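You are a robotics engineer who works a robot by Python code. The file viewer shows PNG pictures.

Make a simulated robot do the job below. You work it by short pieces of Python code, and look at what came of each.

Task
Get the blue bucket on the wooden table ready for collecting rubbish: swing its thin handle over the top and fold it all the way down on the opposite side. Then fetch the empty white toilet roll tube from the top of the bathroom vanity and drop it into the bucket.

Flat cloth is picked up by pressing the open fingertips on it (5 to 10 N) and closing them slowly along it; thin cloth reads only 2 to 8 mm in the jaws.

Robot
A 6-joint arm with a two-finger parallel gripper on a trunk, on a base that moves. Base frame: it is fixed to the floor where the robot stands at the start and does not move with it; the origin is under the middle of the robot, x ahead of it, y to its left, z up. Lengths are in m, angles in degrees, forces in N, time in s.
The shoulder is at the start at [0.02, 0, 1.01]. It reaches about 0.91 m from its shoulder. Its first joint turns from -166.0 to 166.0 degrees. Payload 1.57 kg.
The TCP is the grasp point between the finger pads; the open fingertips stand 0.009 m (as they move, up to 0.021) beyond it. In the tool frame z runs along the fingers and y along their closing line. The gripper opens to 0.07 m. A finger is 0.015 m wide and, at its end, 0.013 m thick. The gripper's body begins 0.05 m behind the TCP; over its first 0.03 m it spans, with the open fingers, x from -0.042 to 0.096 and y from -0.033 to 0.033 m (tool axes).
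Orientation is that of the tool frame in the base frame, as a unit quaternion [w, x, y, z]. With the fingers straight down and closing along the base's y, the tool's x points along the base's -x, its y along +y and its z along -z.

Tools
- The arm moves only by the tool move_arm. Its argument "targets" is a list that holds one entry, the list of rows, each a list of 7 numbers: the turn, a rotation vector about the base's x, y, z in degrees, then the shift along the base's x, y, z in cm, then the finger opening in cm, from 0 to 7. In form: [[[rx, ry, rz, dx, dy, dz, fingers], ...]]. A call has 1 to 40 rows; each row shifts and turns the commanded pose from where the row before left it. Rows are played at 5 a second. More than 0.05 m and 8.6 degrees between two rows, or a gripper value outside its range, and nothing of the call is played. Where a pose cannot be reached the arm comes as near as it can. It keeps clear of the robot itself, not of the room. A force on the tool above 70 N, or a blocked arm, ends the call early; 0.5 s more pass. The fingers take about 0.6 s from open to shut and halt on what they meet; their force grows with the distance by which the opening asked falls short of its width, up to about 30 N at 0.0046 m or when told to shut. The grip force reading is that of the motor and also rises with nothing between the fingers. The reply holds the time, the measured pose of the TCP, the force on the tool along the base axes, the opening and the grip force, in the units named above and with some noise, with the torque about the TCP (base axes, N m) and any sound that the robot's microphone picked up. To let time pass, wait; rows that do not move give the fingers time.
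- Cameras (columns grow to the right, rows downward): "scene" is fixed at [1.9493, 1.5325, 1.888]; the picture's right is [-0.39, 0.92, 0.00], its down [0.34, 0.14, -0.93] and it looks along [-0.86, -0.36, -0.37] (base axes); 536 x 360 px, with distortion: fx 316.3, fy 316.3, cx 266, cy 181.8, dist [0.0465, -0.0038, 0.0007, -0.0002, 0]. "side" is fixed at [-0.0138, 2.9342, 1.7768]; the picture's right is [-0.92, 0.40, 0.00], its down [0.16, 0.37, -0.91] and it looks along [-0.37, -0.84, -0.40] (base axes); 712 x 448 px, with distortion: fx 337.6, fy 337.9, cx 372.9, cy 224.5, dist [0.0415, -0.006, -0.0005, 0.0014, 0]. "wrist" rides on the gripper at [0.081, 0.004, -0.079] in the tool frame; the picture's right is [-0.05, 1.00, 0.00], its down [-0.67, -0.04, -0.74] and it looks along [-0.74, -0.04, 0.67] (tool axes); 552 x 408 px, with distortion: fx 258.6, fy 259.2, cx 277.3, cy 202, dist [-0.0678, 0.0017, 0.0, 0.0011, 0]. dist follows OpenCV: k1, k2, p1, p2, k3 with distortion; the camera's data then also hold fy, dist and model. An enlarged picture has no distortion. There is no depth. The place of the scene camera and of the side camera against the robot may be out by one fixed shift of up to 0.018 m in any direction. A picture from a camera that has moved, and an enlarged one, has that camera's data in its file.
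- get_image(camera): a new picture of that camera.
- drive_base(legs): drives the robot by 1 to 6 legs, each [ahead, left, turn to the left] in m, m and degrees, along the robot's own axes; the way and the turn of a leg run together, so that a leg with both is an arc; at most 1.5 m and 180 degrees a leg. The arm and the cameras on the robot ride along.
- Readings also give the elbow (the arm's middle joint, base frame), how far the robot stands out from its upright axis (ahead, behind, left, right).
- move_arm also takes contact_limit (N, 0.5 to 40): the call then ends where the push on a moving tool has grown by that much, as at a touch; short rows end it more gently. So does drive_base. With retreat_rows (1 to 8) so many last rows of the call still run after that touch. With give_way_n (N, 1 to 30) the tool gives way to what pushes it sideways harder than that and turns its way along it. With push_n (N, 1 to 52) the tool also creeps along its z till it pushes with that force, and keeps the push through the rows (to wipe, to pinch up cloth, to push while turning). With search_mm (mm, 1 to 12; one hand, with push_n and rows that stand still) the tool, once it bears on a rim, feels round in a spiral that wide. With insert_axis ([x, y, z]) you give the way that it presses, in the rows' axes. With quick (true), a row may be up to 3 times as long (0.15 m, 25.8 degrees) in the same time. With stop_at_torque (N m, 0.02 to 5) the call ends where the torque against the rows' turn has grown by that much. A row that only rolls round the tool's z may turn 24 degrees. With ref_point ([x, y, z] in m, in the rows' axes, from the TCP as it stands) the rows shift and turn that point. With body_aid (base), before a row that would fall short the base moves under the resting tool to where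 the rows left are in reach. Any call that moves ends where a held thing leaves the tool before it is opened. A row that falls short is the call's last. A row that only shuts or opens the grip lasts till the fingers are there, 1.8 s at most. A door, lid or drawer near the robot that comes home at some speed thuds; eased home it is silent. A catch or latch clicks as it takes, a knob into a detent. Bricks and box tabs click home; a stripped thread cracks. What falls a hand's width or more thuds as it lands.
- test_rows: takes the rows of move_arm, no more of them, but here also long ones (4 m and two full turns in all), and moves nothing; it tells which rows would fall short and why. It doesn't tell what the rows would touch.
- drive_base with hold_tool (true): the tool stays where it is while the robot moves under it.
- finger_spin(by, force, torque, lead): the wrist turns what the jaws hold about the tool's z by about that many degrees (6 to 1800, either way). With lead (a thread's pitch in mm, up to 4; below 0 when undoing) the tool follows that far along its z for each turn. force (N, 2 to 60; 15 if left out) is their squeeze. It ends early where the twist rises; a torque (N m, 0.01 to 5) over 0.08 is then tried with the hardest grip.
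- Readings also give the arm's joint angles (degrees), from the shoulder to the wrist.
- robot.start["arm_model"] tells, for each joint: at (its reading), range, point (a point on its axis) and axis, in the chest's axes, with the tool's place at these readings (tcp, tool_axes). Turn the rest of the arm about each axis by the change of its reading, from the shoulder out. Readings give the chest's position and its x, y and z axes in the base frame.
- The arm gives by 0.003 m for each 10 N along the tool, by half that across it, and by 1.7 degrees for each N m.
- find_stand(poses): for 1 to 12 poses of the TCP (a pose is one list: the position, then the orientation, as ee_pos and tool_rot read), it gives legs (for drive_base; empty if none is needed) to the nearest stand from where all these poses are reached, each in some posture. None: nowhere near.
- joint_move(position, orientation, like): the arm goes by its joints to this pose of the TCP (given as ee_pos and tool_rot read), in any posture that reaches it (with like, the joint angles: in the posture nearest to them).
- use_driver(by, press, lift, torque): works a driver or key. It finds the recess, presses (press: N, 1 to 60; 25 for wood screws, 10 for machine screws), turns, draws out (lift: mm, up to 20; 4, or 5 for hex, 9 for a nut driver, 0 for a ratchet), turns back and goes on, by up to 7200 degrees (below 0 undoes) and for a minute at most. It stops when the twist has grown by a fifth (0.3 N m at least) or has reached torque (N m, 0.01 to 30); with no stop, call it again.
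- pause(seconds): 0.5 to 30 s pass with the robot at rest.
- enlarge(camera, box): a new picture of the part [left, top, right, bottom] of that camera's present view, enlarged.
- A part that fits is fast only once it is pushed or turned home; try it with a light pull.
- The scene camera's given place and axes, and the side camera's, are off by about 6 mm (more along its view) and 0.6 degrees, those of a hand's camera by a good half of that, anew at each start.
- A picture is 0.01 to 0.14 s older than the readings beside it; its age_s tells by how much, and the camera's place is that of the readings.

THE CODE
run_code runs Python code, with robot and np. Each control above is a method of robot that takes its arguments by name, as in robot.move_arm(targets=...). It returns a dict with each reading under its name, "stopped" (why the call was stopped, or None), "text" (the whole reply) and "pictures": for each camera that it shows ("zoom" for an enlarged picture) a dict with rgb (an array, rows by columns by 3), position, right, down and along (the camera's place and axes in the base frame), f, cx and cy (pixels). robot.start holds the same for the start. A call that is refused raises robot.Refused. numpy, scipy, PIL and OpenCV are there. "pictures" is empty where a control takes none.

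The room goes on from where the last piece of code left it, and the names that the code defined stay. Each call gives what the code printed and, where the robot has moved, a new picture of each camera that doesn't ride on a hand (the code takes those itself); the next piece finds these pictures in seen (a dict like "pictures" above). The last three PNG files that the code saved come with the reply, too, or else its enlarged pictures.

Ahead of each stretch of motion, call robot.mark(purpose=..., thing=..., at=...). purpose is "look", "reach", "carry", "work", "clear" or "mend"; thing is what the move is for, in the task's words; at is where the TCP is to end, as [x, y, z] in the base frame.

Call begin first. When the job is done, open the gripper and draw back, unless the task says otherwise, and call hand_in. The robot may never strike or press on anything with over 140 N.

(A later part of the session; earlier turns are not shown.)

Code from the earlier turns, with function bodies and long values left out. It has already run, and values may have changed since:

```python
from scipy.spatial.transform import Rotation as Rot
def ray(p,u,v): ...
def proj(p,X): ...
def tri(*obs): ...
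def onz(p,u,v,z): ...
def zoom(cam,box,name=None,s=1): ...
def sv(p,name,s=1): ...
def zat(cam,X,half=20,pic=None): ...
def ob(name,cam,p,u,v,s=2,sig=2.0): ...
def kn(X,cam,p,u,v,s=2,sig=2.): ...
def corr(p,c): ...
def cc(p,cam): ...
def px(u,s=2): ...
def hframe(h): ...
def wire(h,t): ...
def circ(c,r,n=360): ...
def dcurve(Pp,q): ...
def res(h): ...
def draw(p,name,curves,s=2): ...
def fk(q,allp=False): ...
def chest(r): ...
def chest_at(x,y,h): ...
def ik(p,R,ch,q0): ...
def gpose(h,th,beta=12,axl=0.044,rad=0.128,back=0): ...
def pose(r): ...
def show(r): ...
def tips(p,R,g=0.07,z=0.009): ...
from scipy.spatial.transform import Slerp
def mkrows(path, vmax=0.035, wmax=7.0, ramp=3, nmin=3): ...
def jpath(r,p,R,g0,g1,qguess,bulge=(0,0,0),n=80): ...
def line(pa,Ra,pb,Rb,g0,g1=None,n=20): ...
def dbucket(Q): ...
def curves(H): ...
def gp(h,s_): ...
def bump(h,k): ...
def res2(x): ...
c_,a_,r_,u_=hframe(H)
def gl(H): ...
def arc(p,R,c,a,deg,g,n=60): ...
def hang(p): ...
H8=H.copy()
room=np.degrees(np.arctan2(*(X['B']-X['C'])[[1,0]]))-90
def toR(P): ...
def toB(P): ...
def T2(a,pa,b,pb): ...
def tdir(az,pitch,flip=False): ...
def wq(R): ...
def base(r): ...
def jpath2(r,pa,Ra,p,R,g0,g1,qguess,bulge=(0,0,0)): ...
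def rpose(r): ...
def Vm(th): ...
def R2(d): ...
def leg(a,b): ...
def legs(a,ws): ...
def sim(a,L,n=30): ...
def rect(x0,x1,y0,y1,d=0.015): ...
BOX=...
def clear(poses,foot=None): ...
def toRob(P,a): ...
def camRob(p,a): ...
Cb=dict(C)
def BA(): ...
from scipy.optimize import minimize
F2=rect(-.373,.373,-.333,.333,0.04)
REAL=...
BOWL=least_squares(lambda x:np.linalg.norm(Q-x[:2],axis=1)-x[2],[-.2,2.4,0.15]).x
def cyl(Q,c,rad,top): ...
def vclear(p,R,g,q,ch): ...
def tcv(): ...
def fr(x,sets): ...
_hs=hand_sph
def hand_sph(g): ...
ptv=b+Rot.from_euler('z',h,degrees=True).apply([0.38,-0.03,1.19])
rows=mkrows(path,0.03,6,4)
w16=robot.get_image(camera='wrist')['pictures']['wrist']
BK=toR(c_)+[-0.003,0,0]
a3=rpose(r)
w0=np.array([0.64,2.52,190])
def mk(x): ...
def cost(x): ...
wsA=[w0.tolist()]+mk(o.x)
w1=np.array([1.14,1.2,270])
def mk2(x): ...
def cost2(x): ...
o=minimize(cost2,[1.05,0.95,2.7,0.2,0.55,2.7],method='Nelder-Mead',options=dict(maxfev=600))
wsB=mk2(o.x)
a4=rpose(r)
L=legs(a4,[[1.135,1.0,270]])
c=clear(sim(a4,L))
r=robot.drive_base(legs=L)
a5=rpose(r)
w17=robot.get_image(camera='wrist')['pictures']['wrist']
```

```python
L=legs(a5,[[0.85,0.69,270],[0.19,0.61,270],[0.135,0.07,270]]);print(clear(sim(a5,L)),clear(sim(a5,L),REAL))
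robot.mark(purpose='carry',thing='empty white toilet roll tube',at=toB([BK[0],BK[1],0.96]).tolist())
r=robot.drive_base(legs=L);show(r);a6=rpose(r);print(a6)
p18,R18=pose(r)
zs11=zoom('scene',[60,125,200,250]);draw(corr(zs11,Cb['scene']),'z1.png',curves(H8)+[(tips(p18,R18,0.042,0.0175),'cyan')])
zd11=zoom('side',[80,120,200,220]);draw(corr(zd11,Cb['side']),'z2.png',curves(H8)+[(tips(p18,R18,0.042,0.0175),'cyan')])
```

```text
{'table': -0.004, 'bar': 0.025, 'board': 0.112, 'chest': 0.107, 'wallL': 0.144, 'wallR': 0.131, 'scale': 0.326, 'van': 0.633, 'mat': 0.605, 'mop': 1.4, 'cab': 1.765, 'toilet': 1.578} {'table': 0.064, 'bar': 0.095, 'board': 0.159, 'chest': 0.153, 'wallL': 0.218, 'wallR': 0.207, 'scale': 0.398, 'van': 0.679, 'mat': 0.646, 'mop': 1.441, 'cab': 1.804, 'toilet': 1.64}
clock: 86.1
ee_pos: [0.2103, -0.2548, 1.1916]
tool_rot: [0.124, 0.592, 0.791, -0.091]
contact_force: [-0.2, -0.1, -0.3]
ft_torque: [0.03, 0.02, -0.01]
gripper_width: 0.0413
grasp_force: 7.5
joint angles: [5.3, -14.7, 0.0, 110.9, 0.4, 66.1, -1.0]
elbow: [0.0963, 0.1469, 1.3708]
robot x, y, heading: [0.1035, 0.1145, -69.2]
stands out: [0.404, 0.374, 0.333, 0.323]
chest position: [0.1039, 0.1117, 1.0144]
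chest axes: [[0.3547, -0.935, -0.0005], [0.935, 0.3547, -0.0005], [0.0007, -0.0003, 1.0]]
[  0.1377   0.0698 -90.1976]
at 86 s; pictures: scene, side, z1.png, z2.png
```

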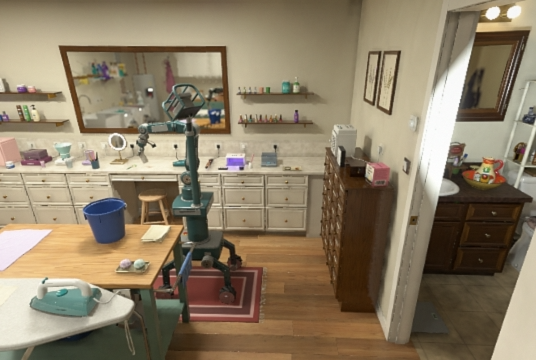

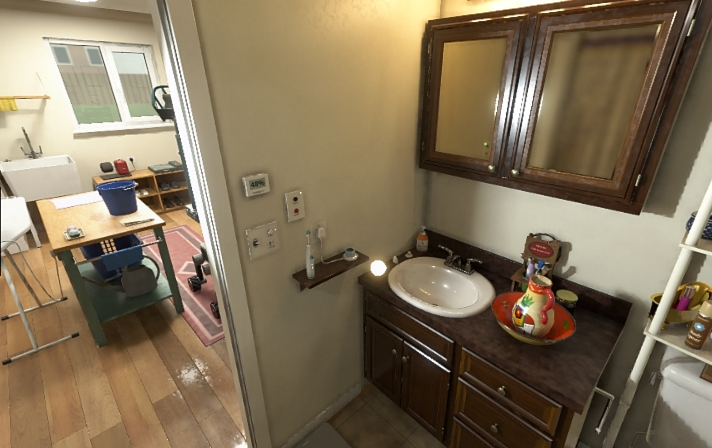

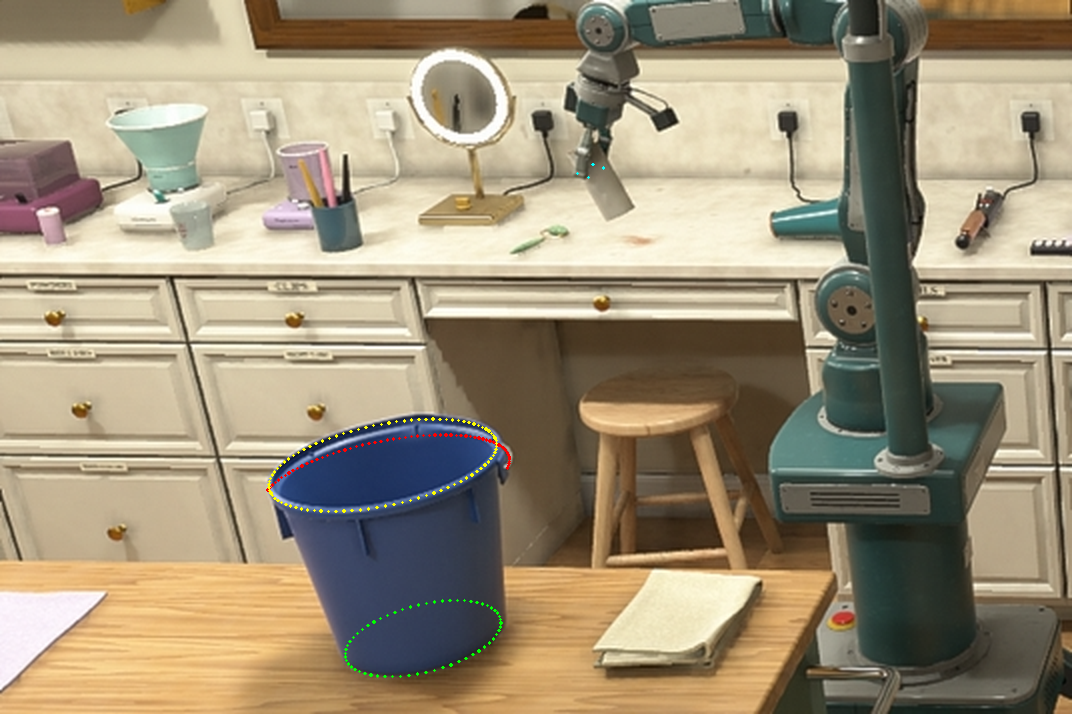

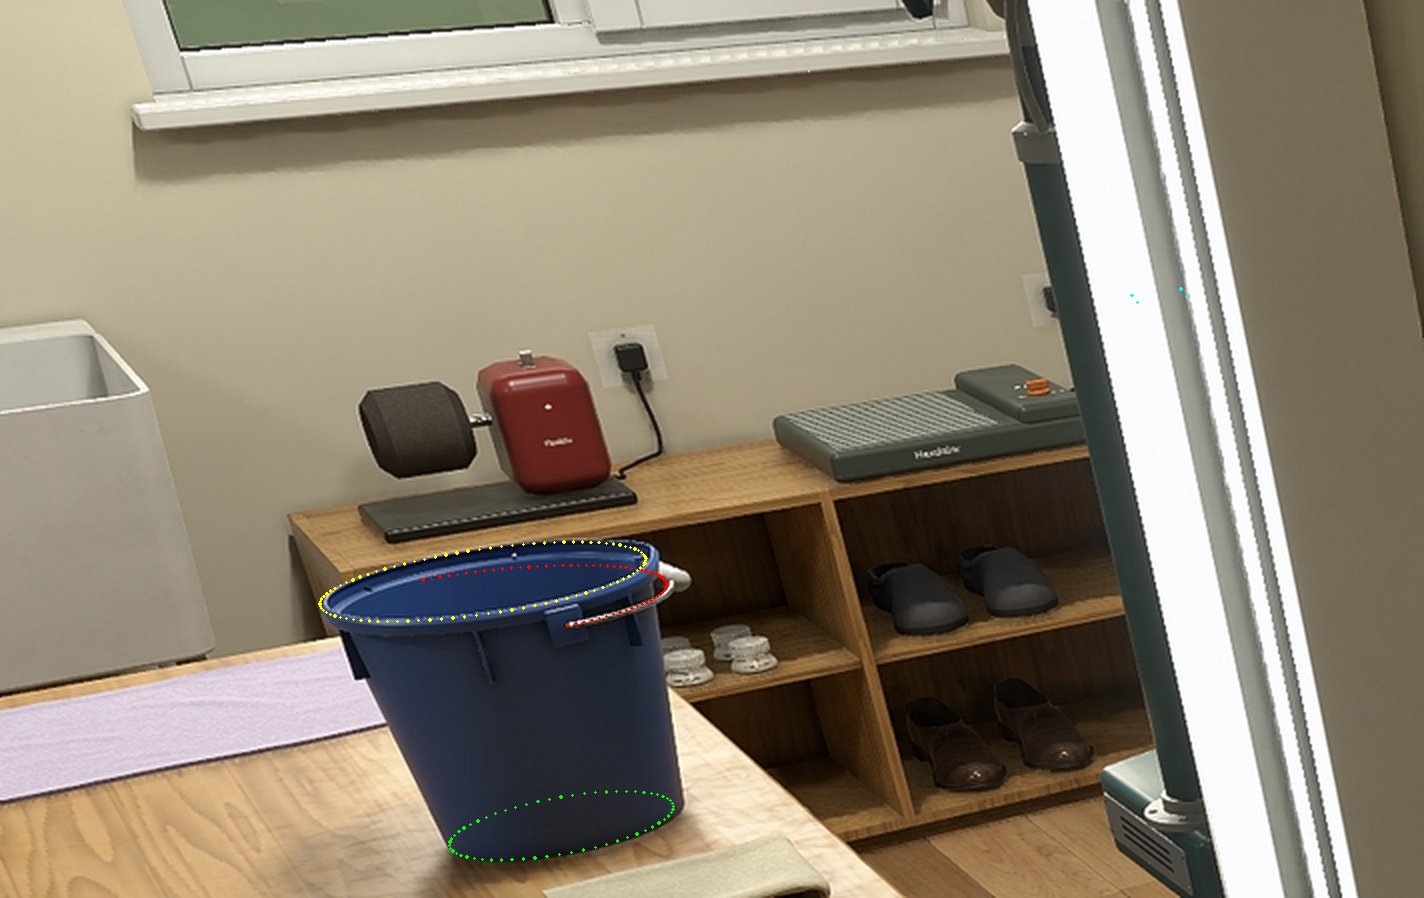

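```python
BKb=toB(BK);b,h=base(r);sh=b+Rot.from_euler('z',h,degrees=True).apply([0.022,0,0]);dv=BKb-sh;dv[2]=0;print(np.linalg.norm(dv));dv/=np.linalg.norm(dv)
azd=np.degrees(np.arctan2(dv[1],dv[0]))-room
def at(off,z): P=BKb+dv*off;P[2]=z;return P
pd=at(0.03,0.955);Rd=tdir(azd,87,True)
def bez(Ps,s_):
    Ps=np.array(Ps)
    while len(Ps)>1: Ps=Ps[:-1]*(1-s_)+Ps[1:]*s_
    return Ps[0]
z0=R18.apply([0,0,1]);az0=np.degrees(np.arctan2(z0[1],z0[0]))-room;pt0=np.degrees(np.arcsin(-z0[2]))
dR=(R18*tdir(az0,pt0,True).inv()).as_rotvec()
path=[]
for s_ in np.linspace(0,1,81):
    P=bez([p18,at(-0.02,1.20),at(0.0,1.19),at(0.01,1.10),pd],s_);k=1-(1-s_)**4
    path.append((P,Rot.from_rotvec(dR*(1-k))*tdir(az0+(azd-az0)*k,pt0+(87-pt0)*s_**1.5,True),0.04))
def bclear(p,R,g,tube=True):
    Sp=hand_sph(g) if tube else _hs(g);Q=p+R.apply(Sp[:,:3]);rz=np.c_[np.linalg.norm(Q[:,:2]-BKb[:2],axis=1),Q[:,2]]
    prof=np.r_[np.linspace([0,0.805],[0.078,0.805],20),np.linspace([0.078,0.805],[0.101,1.008],60),np.linspace([0.101,1.008],[0.11,1.022],5),[[0.12,1.022],[0.13,1.0]]]
    return (np.linalg.norm(rz[:,None]-prof,axis=2).min(1)-Sp[:,3]).min()
q_=r['joint angles'];ch=chest(r)
for a in path[::5]:
    q_,e=ik(a[0],a[1],ch,q_);print(toR(a[0]),np.round(q_),round(e,1),round(bclear(*a),3))
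rows=mkrows(path,0.032,6,4);print(len(rows),robot.test_rows(targets=[rows])['text'],bclear(pd,Rd,0.062))
```

```text
0.6488259530691599
[ 0.105  -0.3132  1.1916] [  5. -17.   0. 112.   1.  67.  -1.] 0.0 0.415
[ 0.2274 -0.3171  1.1932] [-16. -15.   0. 110.  -2.  67.   7.] 0.0 0.305
[ 0.3282 -0.3207  1.1936] [-30.  -8.   0. 104.  -4.  67.  11.] 0.0 0.217
[ 0.4103 -0.3242  1.1925] [-39.  -0.   0.  96.  -4.  68.  11.] 0.0 0.15
[ 0.4761 -0.3274  1.1896] [-44.   7.   0.  87.  -3.  69.  10.] 0.0 0.103
[ 0.5282 -0.3305  1.1846] [-48.  14.   0.  79.  -2.  71.   8.] 0.0 0.077
[ 0.5685 -0.3334  1.1774] [-50.  20.   0.  72.  -2.  74.   6.] 0.0 0.067
[ 0.5992 -0.3362  1.1677] [-52.  25.   0.  65.  -1.  75.   4.] 0.0 0.062
[ 0.6221 -0.3388  1.1554] [-53.  30.   0.  60.  -1.  77.   3.] 0.0 0.062
[ 0.6388 -0.3413  1.1404] [-54.  33.   0.  57.  -1.  78.   2.] 0.0 0.061
[ 0.6507 -0.3437  1.1225] [-54.  36.   0.  55.  -1.  78.   2.] 0.0 0.06
[ 0.6591 -0.346   1.1018] [-54.  39.   0.  54.  -1.  78.   1.] 0.0 0.056
[ 0.6652 -0.3484  1.0782] [-54.  41.   0.  54.  -1.  77.   1.] 0.0 0.054
[ 0.6698 -0.3508  1.0516] [-54.  43.   0.  54.  -1.  76.   1.] 0.0 0.055
[ 0.6736 -0.3533  1.0222] [-54.  45.   0.  54.  -1.  74.   1.] 0.0 0.049
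[ 0.6773 -0.356   0.9899] [-54.  48.   0.  54.  -1.  73.   1.] 0.0 0.037
[ 0.6811 -0.3588  0.955 ] [-54.  52.   0.  54.  -1.  71.   1.] 0.0 0.021
27 every row is in reach 0.02132738272756357
at 86 s; pictures: scene, side
```

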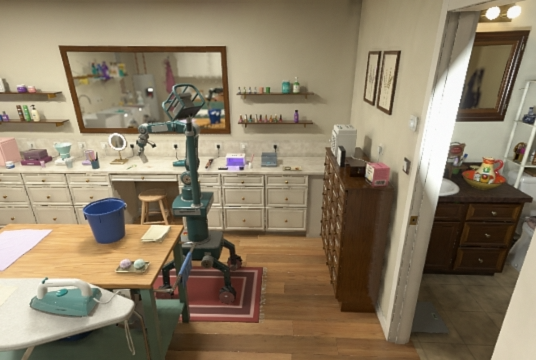

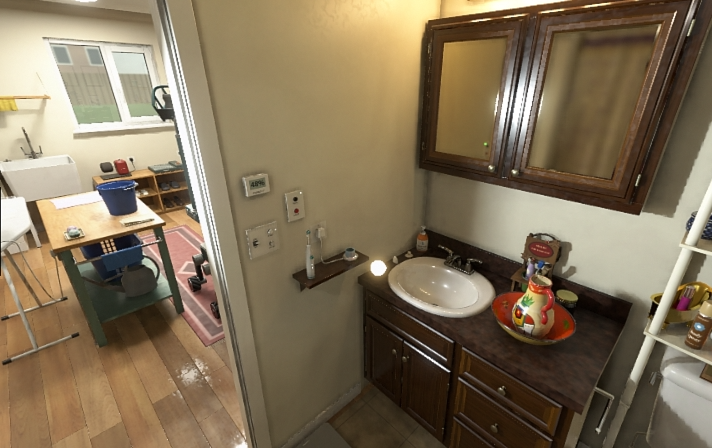

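```python
robot.mark(purpose='carry',thing='empty white toilet roll tube',at=pd.tolist())
r=robot.move_arm(targets=[rows]);show(r);p19,R19=pose(r);print(toR(p19))
w19=robot.get_image(camera='wrist')['pictures']['wrist'];draw(cc(w19,'wrist'),'z1.png',curves(H8))
zs12=zoom('scene',[60,165,160,250],'z2.png',2)
```

```text
clock: 92.4
ee_pos: [0.7624, -0.0914, 0.9517]
tool_rot: [0.027, 0.14, 0.99, -0.005]
contact_force: [-0.1, -0.3, -0.6]
ft_torque: [-0.02, 0.0, 0.03]
gripper_width: 0.0413
grasp_force: 7.0
joint angles: [-53.2, 52.2, 0.0, 53.7, 0.0, 70.8, -0.1]
elbow: [0.409, 0.0066, 1.2027]
joints allow a turn about the tool's z of: [170.0, -170.0]
robot x, y, heading: [0.1034, 0.1145, -69.2]
stands out: [0.476, 0.375, 0.593, 0.323]
chest position: [0.1063, 0.1126, 1.0154]
chest axes: [[0.3547, -0.935, -0.0012], [0.935, 0.3547, -0.0029], [0.0031, -0.0001, 1.0]]
[ 0.679  -0.3585  0.9517]
at 92 s; pictures: scene, side, z1.png, z2.png
```

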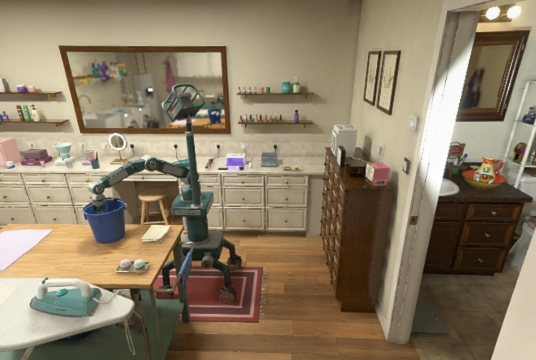

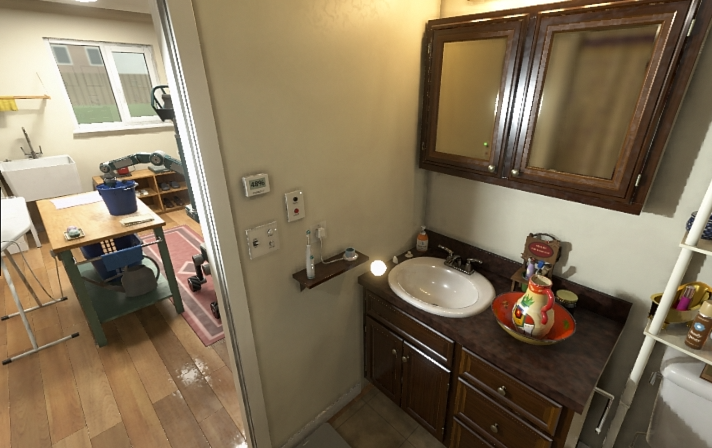

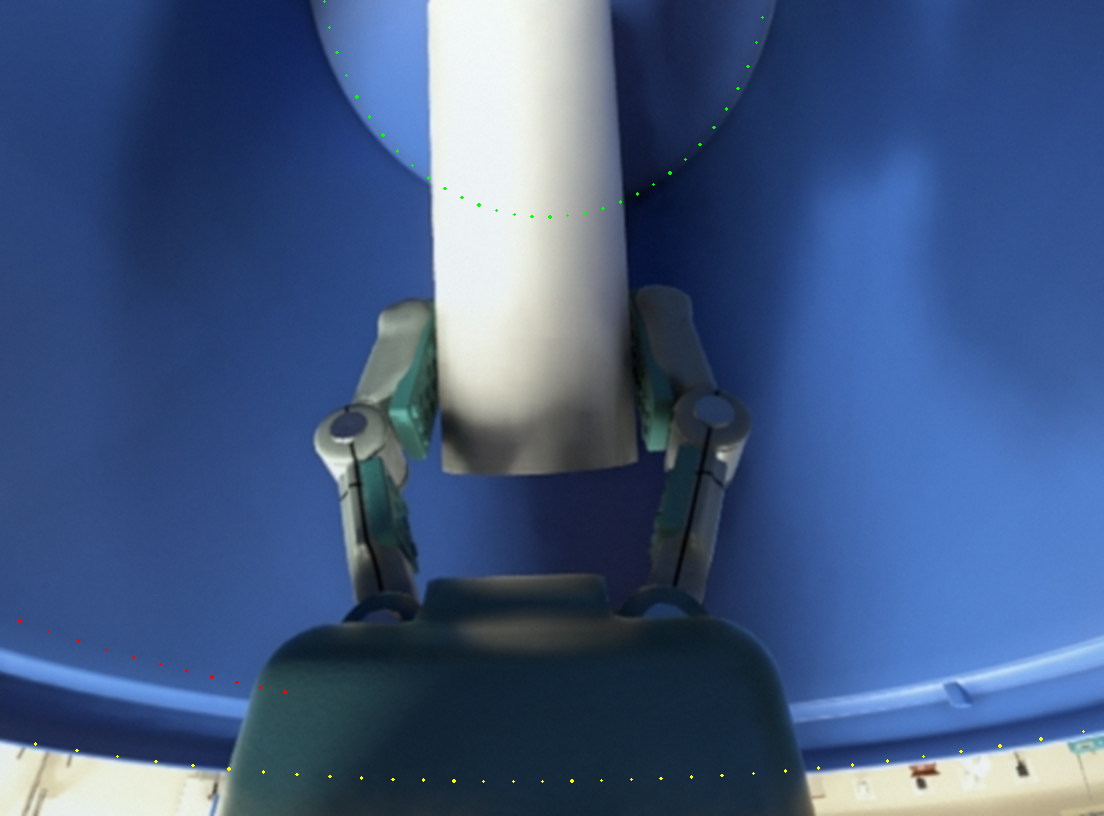

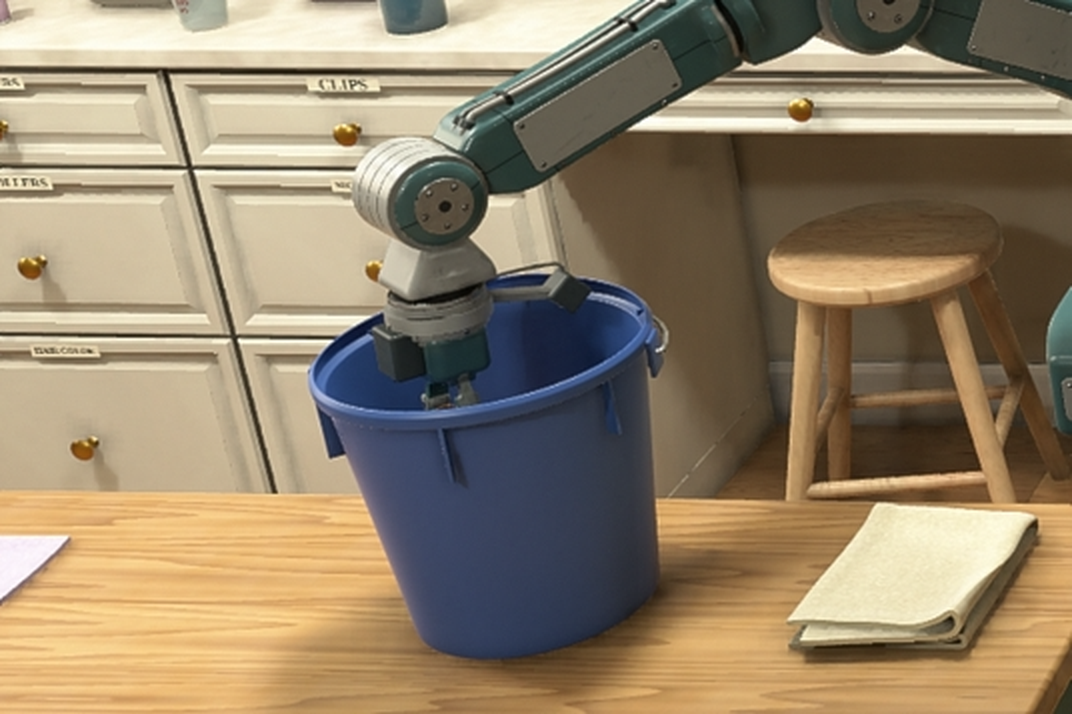

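```python
pe=at(-0.085,1.20);Re=tdir(azd,89,True);sl=Slerp([0,1],Rot.concatenate([R19,Re]))
path=[(bez([p19,at(0.022,1.06),at(0.0,1.15),pe],s_),sl(s_),0.07) for s_ in np.linspace(0,1,41)]
print(min(bclear(*a,False) for a in path))
rows=[[0,0,0,0,0,0,7.0]]+mkrows(path,0.03,6,3);t=robot.test_rows(targets=[rows])['text'];print(t);assert 'every row' in t
robot.mark(purpose='clear',thing='empty white toilet roll tube',at=pe.tolist())
r=robot.move_arm(targets=[rows]);show(r)
w20=robot.get_image(camera='wrist')['pictures']['wrist'];sv(w20,'z1.png',2)
zd12=zoom('side',[85,172,145,222]);draw(corr(zd12,Cb['side']),'z2.png',curves(H8))
zv5=zoom('side',[440,150,712,448],'z3.png',2)
```

```text
0.01763422475493249
every row is in reach
clock: 95.9
ee_pos: [0.6547, -0.0606, 1.201]
tool_rot: [0.008, 0.134, 0.991, -0.001]
contact_force: [-0.7, 0.1, 0.3]
ft_torque: [0.02, 0.03, 0.04]
gripper_width: 0.0695
grasp_force: 0.1
joint angles: [-53.4, 28.9, 0.0, 54.3, 0.0, 95.8, -0.4]
elbow: [0.3109, 0.0373, 1.3094]
joints allow a turn about the tool's z of: [170.0, -170.0]
robot x, y, heading: [0.1034, 0.1145, -69.2]
stands out: [0.41, 0.375, 0.507, 0.323]
chest position: [0.1063, 0.1129, 1.0137]
chest axes: [[0.3548, -0.935, -0.0009], [0.935, 0.3548, -0.0023], [0.0025, -0.0001, 1.0]]
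at 96 s; pictures: scene, side, z1.png, z2.png, z3.png
```

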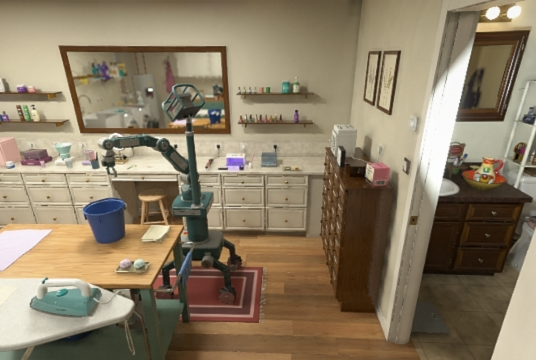

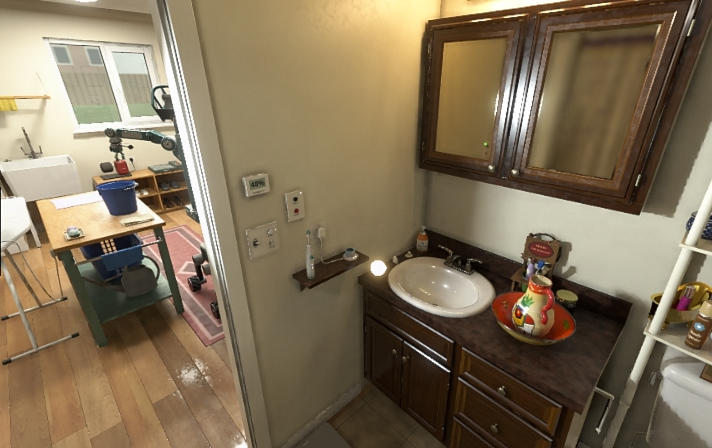

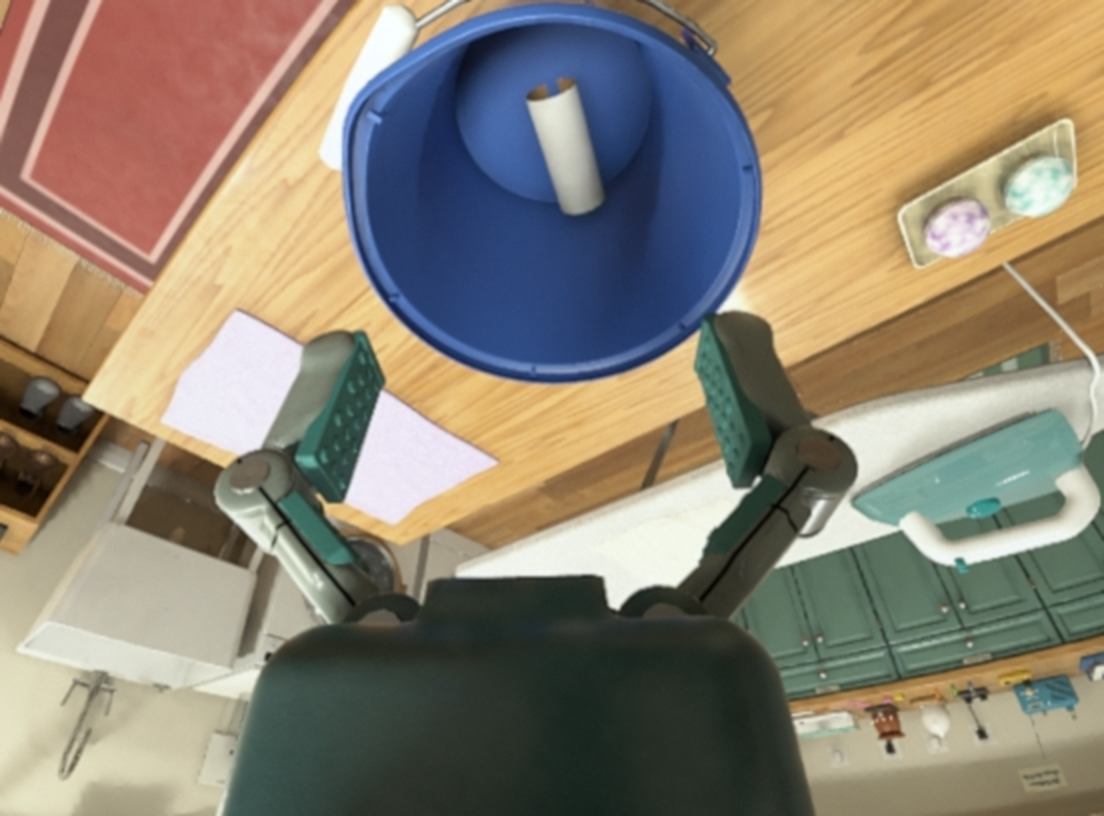

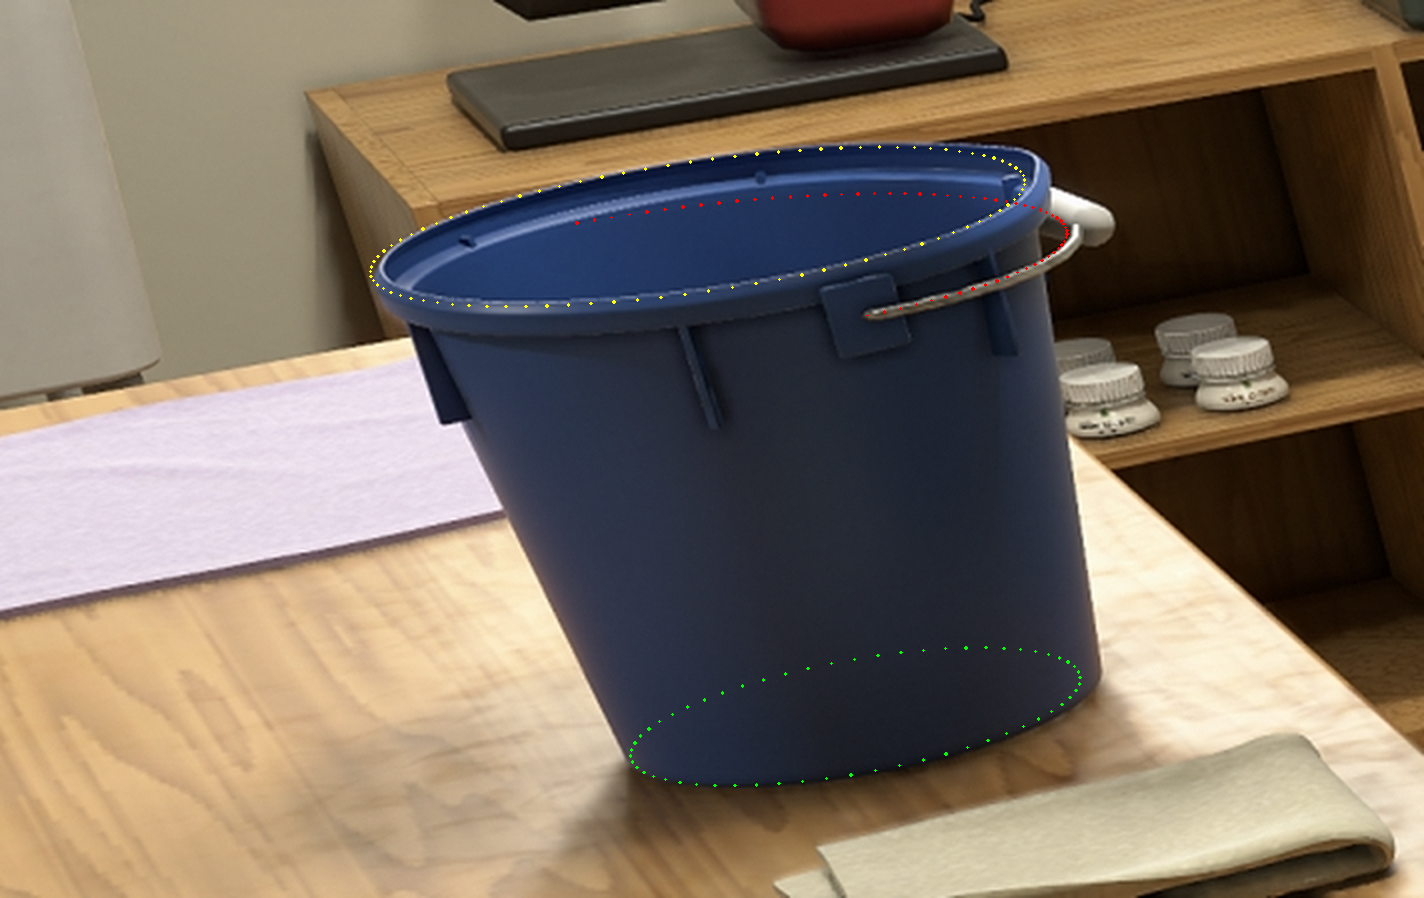

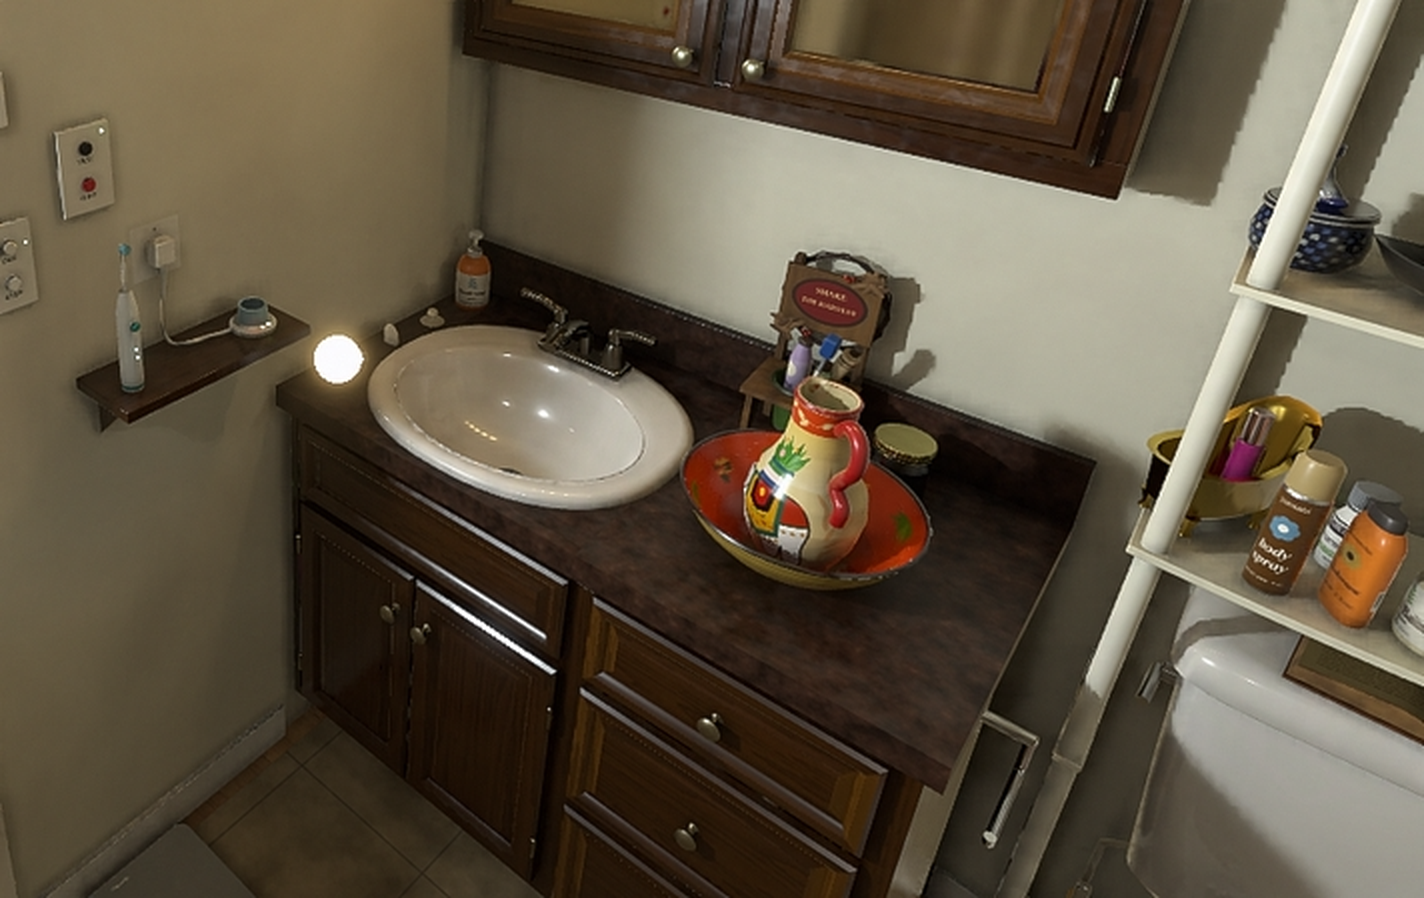

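Request:
hand_in()

```text
Handed in.
```

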